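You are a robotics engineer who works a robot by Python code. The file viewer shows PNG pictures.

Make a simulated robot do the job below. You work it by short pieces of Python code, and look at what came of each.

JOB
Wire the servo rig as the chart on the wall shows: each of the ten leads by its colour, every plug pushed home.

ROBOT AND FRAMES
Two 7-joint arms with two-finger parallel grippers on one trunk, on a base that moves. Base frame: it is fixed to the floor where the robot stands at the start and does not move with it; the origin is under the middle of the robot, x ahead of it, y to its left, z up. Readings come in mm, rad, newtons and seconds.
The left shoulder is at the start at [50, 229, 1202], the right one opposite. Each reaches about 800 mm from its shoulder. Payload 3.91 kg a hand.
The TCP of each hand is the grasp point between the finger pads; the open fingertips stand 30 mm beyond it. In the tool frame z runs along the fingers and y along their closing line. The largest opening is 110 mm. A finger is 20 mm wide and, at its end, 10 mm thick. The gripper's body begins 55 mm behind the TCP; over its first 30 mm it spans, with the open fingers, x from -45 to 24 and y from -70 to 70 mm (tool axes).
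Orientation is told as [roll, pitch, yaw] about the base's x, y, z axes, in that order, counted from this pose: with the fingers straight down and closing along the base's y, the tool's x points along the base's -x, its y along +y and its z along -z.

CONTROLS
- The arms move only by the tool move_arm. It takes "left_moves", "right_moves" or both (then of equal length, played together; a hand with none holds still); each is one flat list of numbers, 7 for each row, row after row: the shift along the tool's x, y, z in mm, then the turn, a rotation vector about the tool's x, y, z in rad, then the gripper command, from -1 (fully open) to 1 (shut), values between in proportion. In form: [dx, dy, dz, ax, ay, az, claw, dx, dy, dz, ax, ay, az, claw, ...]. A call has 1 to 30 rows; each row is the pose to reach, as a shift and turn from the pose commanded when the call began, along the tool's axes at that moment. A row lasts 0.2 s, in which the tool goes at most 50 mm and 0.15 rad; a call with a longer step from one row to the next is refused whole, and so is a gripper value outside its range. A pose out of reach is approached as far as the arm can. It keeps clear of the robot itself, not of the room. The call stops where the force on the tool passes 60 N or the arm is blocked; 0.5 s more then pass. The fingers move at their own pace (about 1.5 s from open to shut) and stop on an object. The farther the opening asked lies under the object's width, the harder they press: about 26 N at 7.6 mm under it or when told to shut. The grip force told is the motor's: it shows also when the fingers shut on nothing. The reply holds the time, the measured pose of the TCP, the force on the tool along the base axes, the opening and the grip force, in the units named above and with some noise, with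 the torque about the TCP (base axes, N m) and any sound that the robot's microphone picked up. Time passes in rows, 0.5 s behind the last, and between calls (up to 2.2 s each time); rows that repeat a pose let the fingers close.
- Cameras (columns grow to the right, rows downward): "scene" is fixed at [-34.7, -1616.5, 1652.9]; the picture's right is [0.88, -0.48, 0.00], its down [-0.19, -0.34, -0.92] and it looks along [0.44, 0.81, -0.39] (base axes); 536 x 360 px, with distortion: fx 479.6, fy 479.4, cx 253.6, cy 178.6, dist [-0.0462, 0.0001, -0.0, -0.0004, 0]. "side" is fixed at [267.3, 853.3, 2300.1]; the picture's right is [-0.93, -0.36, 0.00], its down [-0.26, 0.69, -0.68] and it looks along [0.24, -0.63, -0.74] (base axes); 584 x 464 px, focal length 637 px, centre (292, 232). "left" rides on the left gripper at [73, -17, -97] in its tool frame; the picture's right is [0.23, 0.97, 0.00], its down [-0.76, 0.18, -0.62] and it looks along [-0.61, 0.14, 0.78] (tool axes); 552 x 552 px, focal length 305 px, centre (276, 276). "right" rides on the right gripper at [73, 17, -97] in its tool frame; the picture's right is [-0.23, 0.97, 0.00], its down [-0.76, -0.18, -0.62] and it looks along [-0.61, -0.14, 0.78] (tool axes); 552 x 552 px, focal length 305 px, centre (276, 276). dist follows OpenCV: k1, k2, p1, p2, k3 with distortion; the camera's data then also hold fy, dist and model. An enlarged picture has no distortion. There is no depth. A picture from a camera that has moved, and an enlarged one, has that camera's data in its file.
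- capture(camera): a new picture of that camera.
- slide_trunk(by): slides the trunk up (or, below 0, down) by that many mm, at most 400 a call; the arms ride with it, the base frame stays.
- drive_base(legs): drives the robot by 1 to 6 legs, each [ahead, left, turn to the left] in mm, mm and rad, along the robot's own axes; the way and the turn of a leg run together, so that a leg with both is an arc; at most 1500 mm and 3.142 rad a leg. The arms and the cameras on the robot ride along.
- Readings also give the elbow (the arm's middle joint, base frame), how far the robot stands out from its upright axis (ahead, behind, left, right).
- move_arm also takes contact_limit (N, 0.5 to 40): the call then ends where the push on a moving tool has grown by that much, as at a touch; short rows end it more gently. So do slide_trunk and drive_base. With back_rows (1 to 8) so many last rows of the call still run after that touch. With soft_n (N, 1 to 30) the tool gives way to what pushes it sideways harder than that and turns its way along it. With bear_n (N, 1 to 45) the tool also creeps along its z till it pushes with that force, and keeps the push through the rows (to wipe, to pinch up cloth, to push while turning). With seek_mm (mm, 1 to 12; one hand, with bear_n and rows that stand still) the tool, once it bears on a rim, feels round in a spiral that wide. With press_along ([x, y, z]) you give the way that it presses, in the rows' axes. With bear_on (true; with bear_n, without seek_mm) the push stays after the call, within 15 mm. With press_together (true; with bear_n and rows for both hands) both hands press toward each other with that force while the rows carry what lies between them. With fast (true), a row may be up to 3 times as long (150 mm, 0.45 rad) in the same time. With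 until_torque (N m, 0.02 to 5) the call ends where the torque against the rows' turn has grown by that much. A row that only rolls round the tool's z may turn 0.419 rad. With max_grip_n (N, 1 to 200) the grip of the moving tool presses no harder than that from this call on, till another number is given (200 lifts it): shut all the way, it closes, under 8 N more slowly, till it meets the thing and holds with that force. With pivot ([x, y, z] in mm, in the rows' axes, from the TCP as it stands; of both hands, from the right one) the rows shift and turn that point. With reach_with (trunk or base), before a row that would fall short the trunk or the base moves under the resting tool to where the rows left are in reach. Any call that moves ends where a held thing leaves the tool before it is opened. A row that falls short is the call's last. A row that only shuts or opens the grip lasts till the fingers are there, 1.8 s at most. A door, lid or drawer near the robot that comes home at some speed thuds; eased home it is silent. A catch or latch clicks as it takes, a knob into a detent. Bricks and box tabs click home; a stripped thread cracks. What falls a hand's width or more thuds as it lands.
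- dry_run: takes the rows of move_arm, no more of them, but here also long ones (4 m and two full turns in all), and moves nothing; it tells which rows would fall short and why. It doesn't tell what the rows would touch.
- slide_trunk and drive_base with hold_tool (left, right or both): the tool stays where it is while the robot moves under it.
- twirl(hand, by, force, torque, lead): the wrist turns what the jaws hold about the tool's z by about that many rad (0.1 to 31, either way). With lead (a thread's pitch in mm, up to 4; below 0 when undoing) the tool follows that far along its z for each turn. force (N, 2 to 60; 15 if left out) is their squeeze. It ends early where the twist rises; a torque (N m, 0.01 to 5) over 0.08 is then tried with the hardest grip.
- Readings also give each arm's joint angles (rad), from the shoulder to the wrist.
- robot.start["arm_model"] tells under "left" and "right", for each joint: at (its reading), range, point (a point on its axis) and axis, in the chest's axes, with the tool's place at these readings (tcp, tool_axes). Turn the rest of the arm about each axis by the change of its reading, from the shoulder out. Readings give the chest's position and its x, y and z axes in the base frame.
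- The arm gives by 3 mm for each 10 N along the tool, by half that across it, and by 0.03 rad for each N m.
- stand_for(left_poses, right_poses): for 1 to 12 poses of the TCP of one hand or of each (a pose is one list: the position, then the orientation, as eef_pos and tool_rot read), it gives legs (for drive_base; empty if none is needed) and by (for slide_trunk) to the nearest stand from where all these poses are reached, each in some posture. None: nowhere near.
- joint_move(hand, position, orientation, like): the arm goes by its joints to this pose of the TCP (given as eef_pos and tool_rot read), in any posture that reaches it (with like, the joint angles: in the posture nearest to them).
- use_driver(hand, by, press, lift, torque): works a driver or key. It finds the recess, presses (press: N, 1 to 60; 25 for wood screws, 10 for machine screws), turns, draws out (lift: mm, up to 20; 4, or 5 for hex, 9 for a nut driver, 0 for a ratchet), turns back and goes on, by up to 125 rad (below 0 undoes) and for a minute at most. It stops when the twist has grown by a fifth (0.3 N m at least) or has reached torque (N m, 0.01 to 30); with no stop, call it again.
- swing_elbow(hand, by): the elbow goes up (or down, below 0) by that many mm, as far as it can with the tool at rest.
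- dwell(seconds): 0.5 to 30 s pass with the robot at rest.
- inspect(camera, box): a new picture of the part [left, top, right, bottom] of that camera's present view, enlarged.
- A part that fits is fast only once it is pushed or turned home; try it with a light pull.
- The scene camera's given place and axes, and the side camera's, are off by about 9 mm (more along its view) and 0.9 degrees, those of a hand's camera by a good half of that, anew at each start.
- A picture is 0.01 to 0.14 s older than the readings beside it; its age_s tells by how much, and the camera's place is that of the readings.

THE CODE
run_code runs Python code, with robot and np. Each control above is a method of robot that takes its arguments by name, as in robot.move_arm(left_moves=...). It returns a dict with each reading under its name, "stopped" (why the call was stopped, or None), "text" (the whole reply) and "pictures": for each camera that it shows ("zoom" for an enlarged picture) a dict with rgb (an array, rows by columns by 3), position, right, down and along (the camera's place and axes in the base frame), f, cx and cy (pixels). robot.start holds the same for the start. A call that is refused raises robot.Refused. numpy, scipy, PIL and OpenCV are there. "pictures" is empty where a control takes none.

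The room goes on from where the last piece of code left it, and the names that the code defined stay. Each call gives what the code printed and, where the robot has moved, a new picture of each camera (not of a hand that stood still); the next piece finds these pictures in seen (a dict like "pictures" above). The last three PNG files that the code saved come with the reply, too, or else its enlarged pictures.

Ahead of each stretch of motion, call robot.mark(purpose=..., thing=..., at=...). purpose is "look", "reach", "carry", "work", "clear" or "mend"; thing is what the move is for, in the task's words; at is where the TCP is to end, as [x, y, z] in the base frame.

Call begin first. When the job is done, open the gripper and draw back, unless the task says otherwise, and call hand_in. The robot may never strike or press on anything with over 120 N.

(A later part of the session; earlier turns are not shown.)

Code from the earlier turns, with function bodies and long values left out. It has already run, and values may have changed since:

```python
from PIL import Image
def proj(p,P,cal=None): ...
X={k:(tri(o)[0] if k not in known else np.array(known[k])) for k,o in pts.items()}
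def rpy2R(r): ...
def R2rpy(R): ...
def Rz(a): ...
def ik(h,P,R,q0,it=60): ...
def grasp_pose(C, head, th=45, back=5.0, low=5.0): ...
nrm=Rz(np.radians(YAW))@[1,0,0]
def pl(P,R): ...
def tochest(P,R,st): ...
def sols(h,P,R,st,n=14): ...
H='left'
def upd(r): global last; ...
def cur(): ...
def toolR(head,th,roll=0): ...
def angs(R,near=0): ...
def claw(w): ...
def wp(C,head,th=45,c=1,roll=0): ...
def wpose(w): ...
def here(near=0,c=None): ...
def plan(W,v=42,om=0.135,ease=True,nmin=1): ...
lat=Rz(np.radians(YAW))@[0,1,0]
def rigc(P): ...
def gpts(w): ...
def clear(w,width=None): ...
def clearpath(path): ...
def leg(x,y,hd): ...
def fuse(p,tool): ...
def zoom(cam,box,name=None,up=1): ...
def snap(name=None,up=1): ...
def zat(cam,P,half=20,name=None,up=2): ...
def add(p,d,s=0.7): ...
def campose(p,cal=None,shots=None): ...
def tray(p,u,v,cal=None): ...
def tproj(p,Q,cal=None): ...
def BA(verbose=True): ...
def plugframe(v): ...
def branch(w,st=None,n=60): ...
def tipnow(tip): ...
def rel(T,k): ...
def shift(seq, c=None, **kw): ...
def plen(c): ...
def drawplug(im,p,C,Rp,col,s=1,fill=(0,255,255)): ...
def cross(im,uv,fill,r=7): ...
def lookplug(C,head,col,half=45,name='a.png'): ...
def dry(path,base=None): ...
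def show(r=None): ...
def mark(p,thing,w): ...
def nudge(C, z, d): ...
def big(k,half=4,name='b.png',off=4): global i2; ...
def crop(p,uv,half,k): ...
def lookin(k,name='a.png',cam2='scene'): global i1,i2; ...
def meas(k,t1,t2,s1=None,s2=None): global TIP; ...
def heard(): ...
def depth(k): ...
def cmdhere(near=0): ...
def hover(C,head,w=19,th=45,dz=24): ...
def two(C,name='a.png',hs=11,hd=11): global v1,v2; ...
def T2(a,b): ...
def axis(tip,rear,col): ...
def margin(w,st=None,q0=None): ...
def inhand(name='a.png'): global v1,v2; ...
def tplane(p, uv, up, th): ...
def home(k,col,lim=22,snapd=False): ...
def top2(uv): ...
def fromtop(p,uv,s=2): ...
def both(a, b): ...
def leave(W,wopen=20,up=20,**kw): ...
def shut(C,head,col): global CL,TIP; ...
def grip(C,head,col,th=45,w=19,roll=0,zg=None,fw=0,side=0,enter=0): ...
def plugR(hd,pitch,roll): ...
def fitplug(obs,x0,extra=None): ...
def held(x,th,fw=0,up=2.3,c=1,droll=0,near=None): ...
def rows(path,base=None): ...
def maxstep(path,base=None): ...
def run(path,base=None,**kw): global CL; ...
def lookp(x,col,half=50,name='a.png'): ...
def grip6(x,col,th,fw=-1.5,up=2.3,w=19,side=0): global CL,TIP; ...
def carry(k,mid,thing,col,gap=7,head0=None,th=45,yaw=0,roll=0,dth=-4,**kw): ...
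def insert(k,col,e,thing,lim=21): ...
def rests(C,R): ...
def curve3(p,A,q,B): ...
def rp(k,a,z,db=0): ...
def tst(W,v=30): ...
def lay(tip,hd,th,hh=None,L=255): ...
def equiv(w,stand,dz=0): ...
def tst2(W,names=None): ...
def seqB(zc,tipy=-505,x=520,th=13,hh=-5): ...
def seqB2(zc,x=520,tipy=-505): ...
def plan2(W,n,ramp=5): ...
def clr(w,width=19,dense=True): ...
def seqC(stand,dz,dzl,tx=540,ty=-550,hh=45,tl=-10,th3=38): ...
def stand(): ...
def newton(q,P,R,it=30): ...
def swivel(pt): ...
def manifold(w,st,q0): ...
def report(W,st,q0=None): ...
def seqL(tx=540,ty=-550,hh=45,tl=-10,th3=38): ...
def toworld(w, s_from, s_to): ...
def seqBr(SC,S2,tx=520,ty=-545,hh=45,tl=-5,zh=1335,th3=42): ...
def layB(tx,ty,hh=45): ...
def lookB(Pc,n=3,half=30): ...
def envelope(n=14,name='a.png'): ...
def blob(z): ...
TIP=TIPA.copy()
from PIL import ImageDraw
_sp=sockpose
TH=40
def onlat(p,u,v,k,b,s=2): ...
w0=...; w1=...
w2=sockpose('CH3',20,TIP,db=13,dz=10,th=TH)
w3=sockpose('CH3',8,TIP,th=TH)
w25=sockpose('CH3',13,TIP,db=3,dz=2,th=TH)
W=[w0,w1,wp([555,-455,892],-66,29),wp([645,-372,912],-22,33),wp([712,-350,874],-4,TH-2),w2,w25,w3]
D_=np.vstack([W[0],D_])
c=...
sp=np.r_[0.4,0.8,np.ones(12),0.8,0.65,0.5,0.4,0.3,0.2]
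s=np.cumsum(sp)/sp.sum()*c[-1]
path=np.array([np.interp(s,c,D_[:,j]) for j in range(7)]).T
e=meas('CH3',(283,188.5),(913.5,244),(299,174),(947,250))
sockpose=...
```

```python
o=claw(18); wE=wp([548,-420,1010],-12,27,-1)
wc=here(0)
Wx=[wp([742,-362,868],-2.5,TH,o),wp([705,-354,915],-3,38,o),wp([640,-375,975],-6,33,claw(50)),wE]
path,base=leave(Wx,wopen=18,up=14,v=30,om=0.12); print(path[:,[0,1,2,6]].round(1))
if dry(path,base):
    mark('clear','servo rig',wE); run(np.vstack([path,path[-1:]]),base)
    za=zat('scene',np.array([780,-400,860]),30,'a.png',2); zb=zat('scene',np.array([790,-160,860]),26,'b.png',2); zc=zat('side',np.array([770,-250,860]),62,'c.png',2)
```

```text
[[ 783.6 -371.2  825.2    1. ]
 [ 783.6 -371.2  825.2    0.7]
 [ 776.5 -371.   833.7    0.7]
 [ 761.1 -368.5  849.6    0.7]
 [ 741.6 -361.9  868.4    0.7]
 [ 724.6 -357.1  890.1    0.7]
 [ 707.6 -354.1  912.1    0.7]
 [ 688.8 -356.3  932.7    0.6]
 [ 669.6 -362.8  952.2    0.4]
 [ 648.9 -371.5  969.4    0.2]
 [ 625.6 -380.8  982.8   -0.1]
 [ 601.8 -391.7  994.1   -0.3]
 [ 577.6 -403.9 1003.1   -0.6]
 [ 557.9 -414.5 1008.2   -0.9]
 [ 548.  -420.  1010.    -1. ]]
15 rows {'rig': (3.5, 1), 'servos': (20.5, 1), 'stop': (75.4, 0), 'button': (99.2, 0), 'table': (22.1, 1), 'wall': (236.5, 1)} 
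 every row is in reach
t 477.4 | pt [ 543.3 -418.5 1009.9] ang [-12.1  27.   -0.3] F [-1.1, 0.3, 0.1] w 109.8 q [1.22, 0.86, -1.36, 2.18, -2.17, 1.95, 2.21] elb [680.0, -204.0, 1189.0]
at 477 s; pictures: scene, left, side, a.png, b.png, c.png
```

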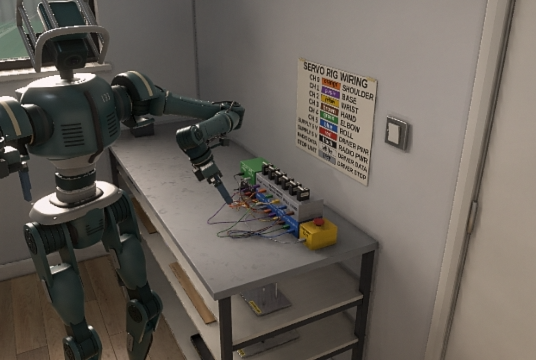

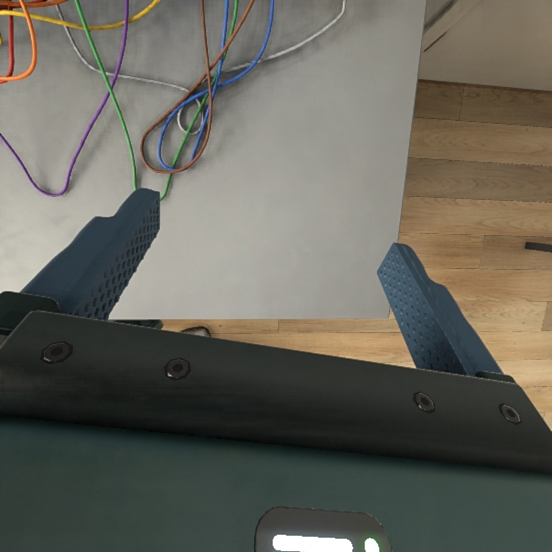

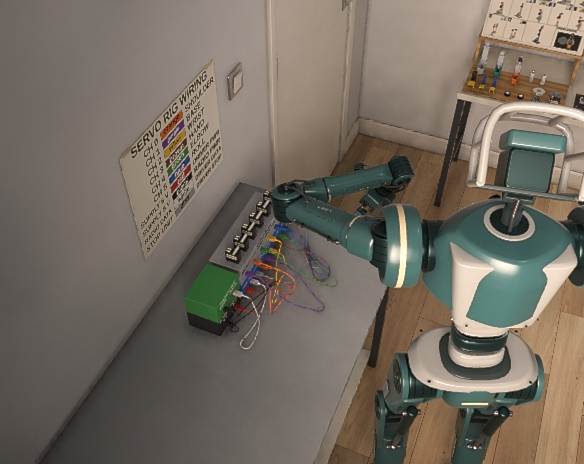

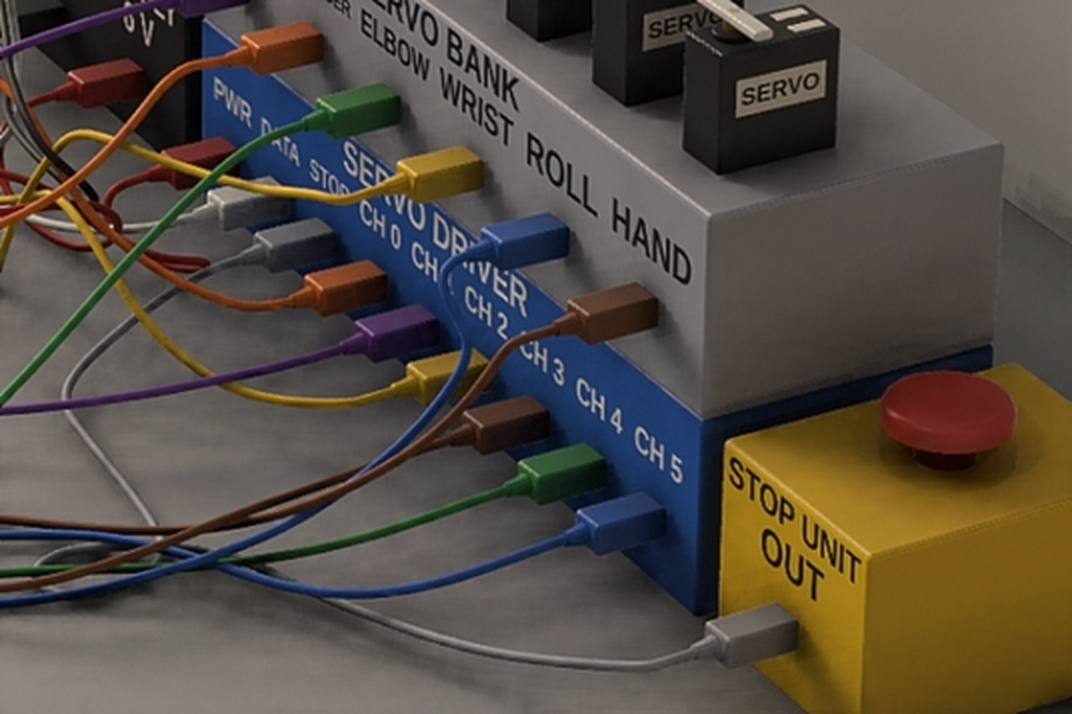

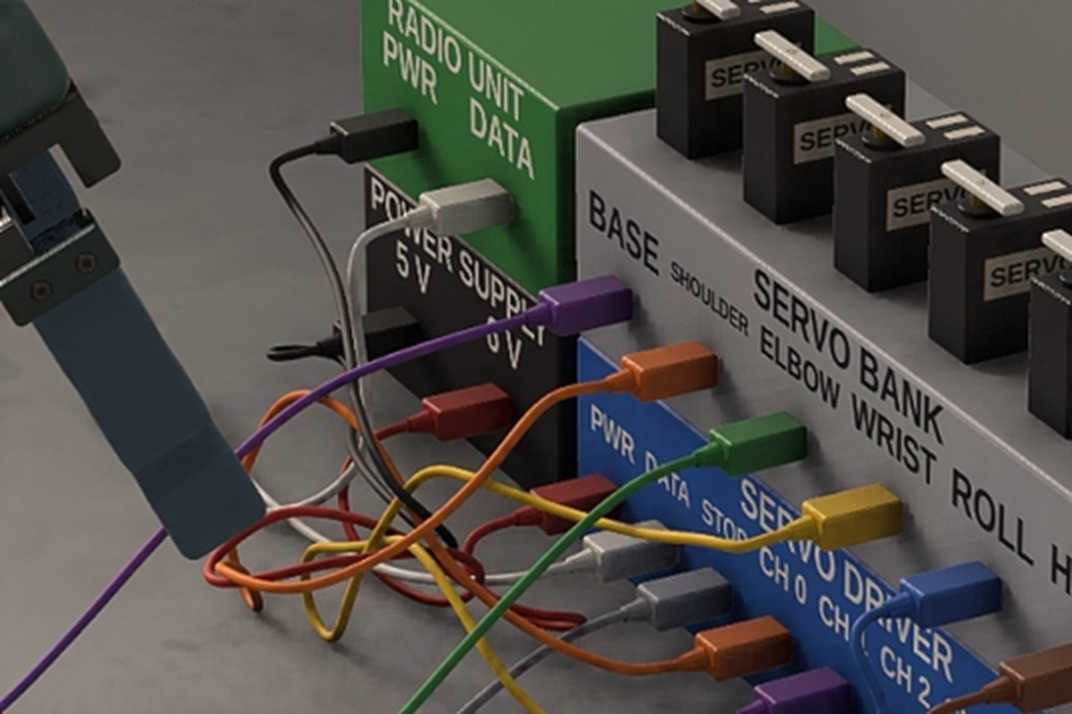

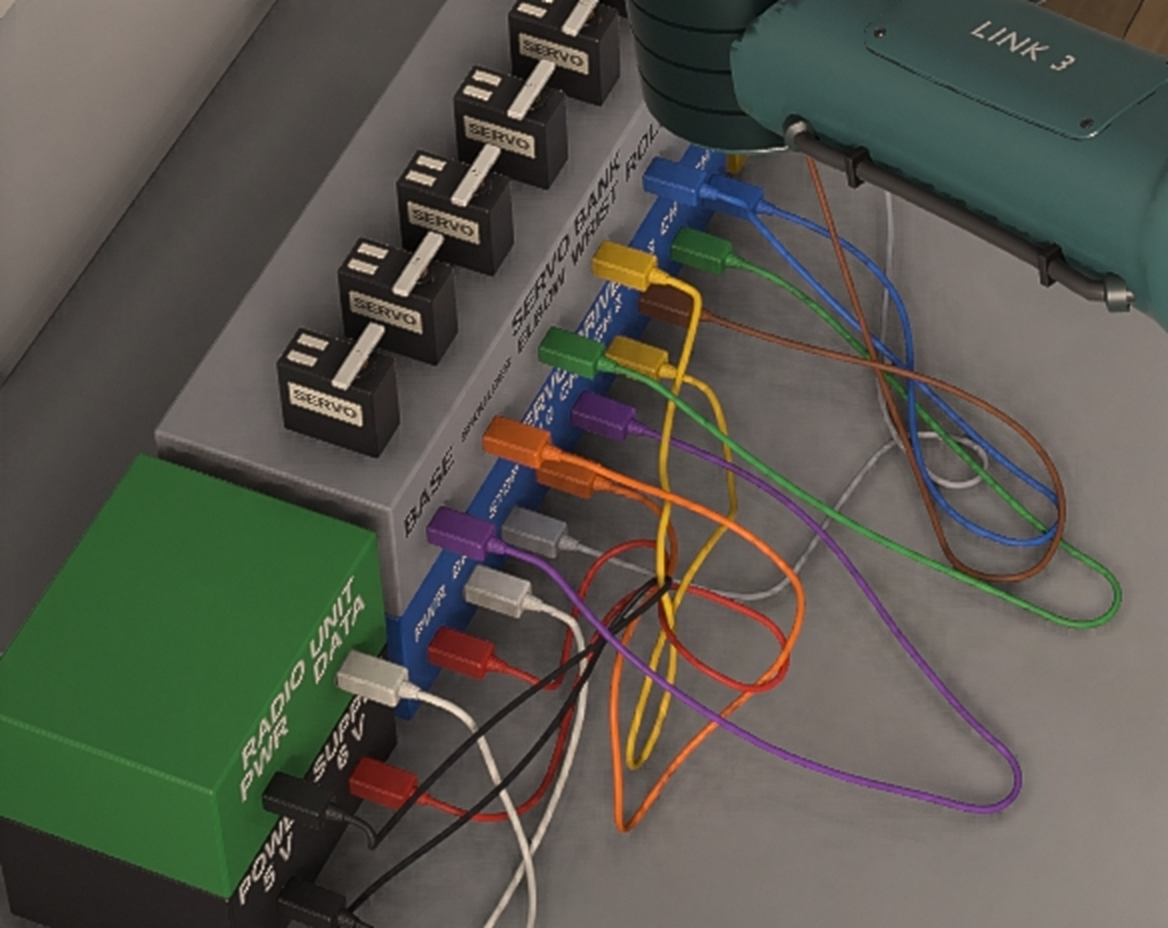

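```python
keys=['CH0','SHOULDER','CH1','BASE','CH2','WRIST','CH3','HAND','CH4','ELBOW','CH5','ROLL','6V','DPWR','5V','RPWR','RDATA','DDATA','OUT','DSTOP']
for cam,name,half in(('side','a.png',9),('scene','b.png',7)):
    im=Image.new('RGB',(1200,960)); D=ImageDraw.Draw(im)
    for i,k in enumerate(keys):
        q=zat(cam,X[k]-9*nrm,half); hh=q['rgb'].shape[0]; c=crop(q,proj(q,X[k]-9*nrm),int(hh*0.22),1)
        im.paste(Image.fromarray(c['rgb']).resize((240,240),Image.LANCZOS),((i%5)*240,(i//5)*240)); D.text(((i%5)*240+4,(i//5)*240+4),k,fill=(255,0,255))
    im.save(name)
zoom('scene',[290,50,420,195],'c.png',1.8);
```

```text
at 477 s; pictures: a.png, b.png, c.png
```

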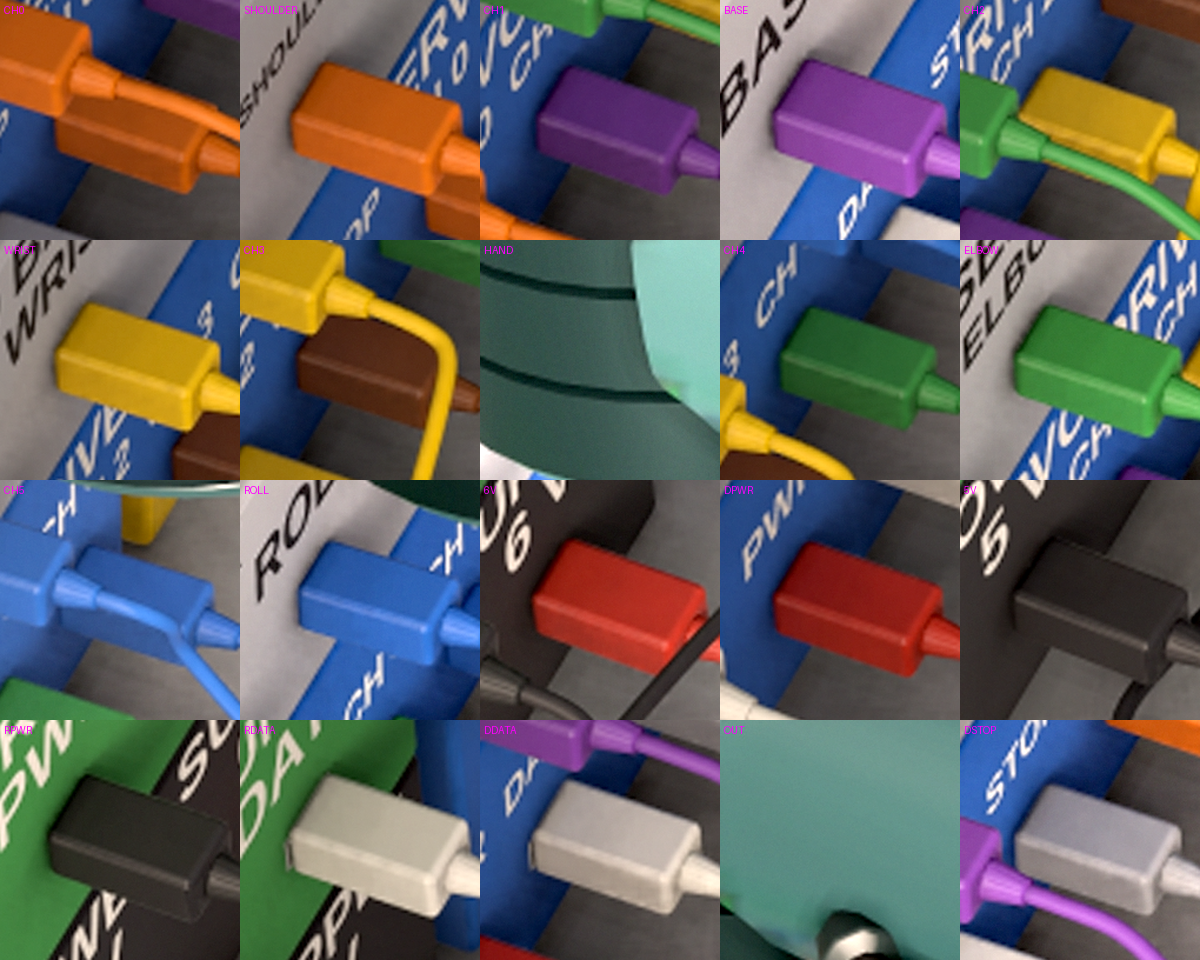

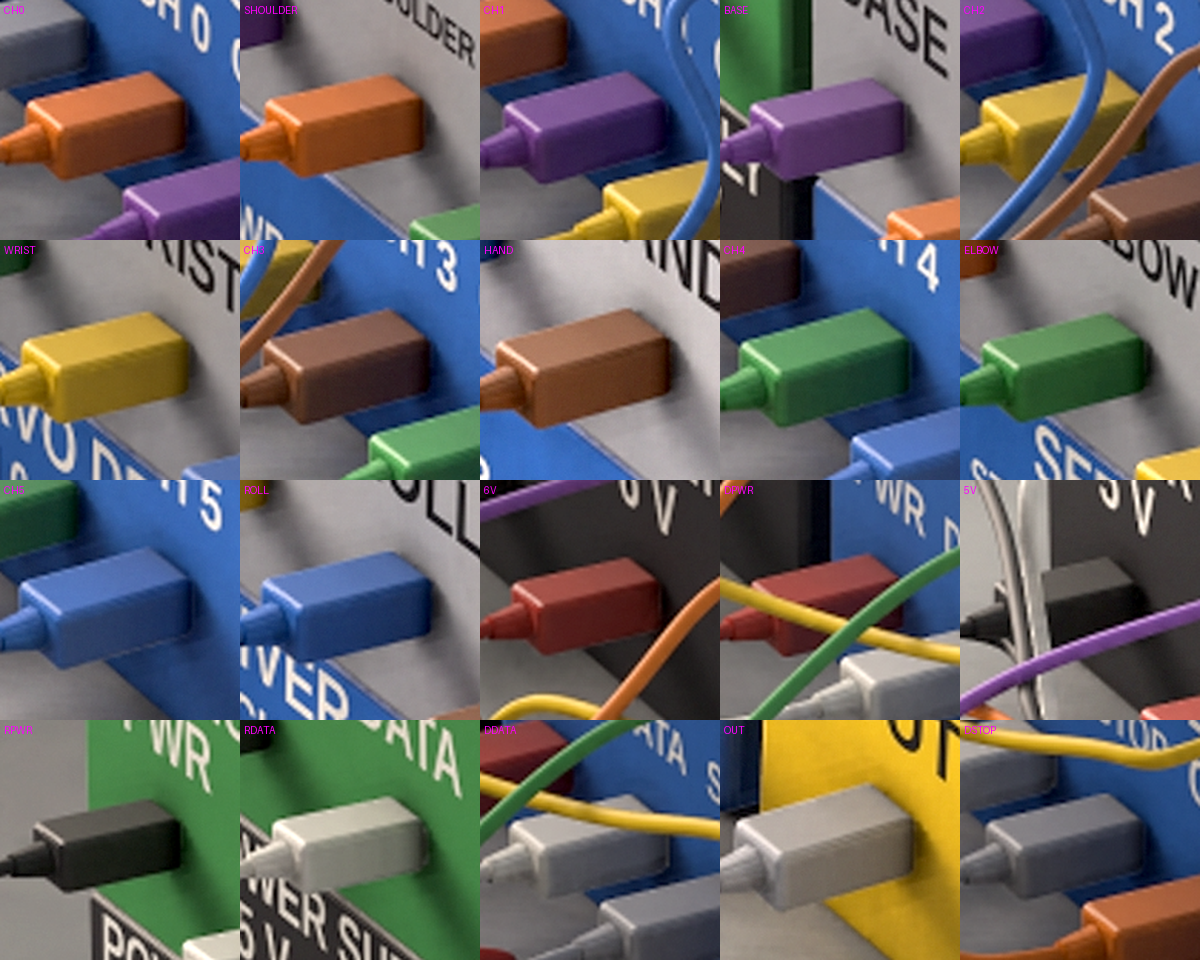

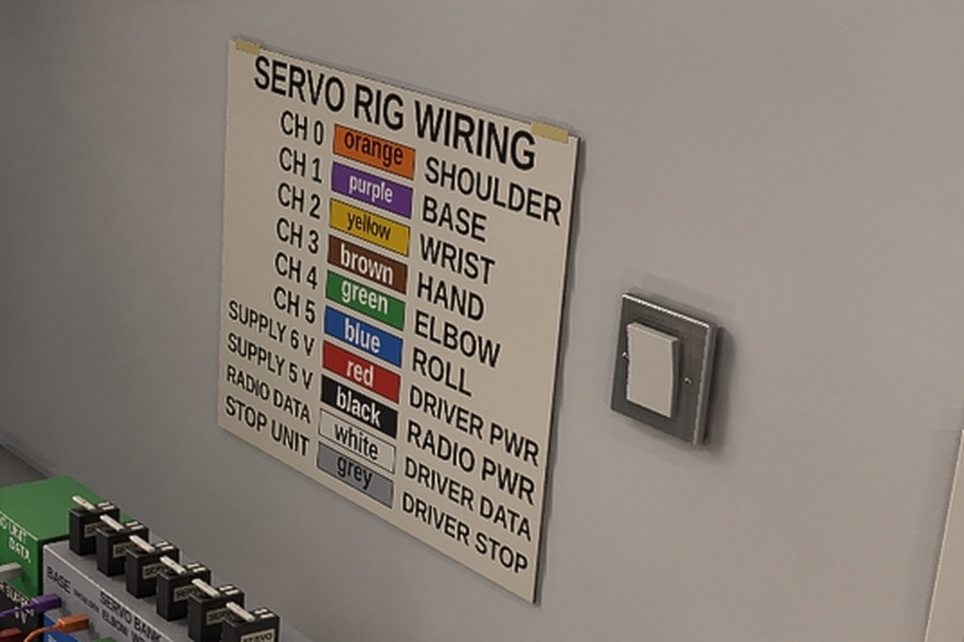

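```python
im=Image.new('RGB',(1200,800))
for i,k in enumerate(['RDATA','DDATA','DSTOP']):
    for j,(cam,half) in enumerate((('side',6),('scene',5))):
        acc=[]
        for n in range(4):
            q=zat(cam,X[k]-9*nrm,half); acc.append(q['rgb'].astype(float))
        q['rgb']=np.mean(acc,0).astype(np.uint8); hh=q['rgb'].shape[0]; r_=int(hh*0.2); s_=max(1,400//(2*r_)); c=crop(q,proj(q,X[k]-9*nrm),r_,s_+1)
        a=Image.fromarray(c['rgb']); D=ImageDraw.Draw(a)
        D.line([tuple(proj(c,X[k]+a_*nrm+b_*lat+[0,0,5.6])) for a_,b_ in[(0,-6),(0,6),(-23,6),(-23,-6),(0,-6)]],fill=(255,0,255))
        im.paste(a.resize((400,400),Image.LANCZOS),(i*400,j*400))
im.save('a.png')
```

```text
at 477 s; pictures: a.png
```

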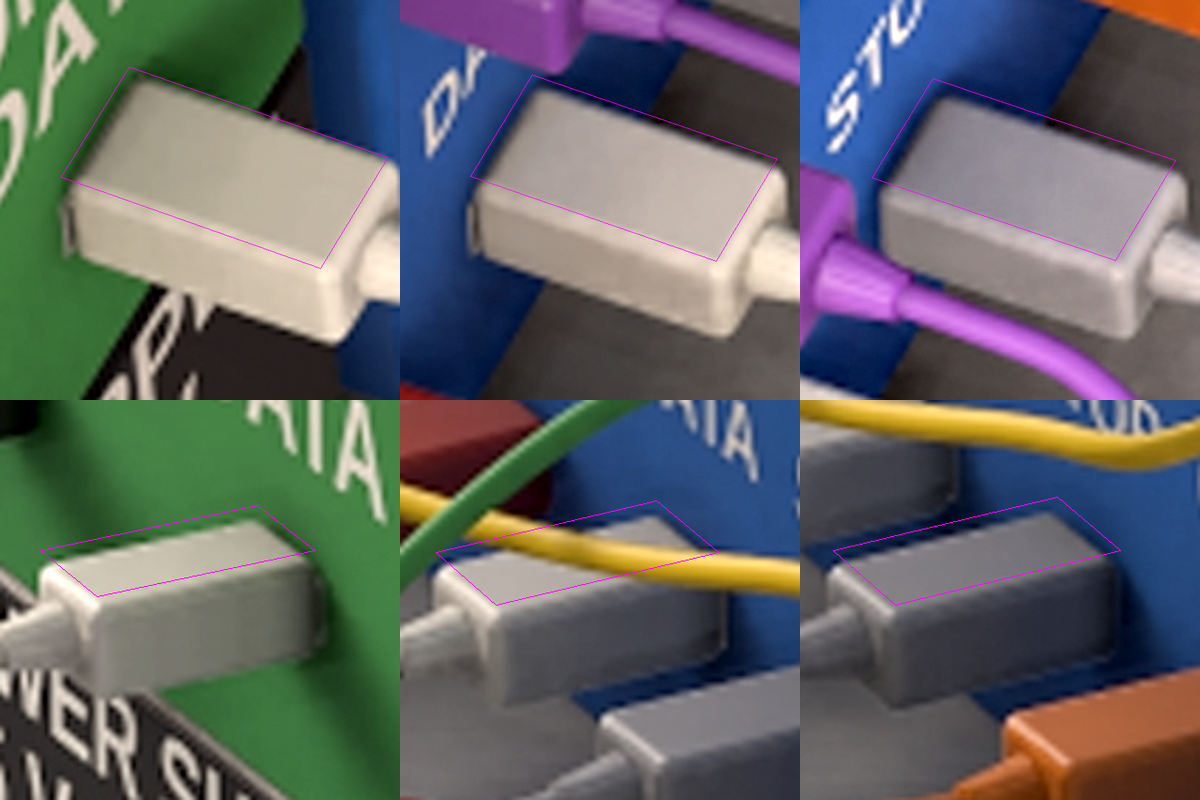

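Request:
hand_in()

```text
Handed in.
```

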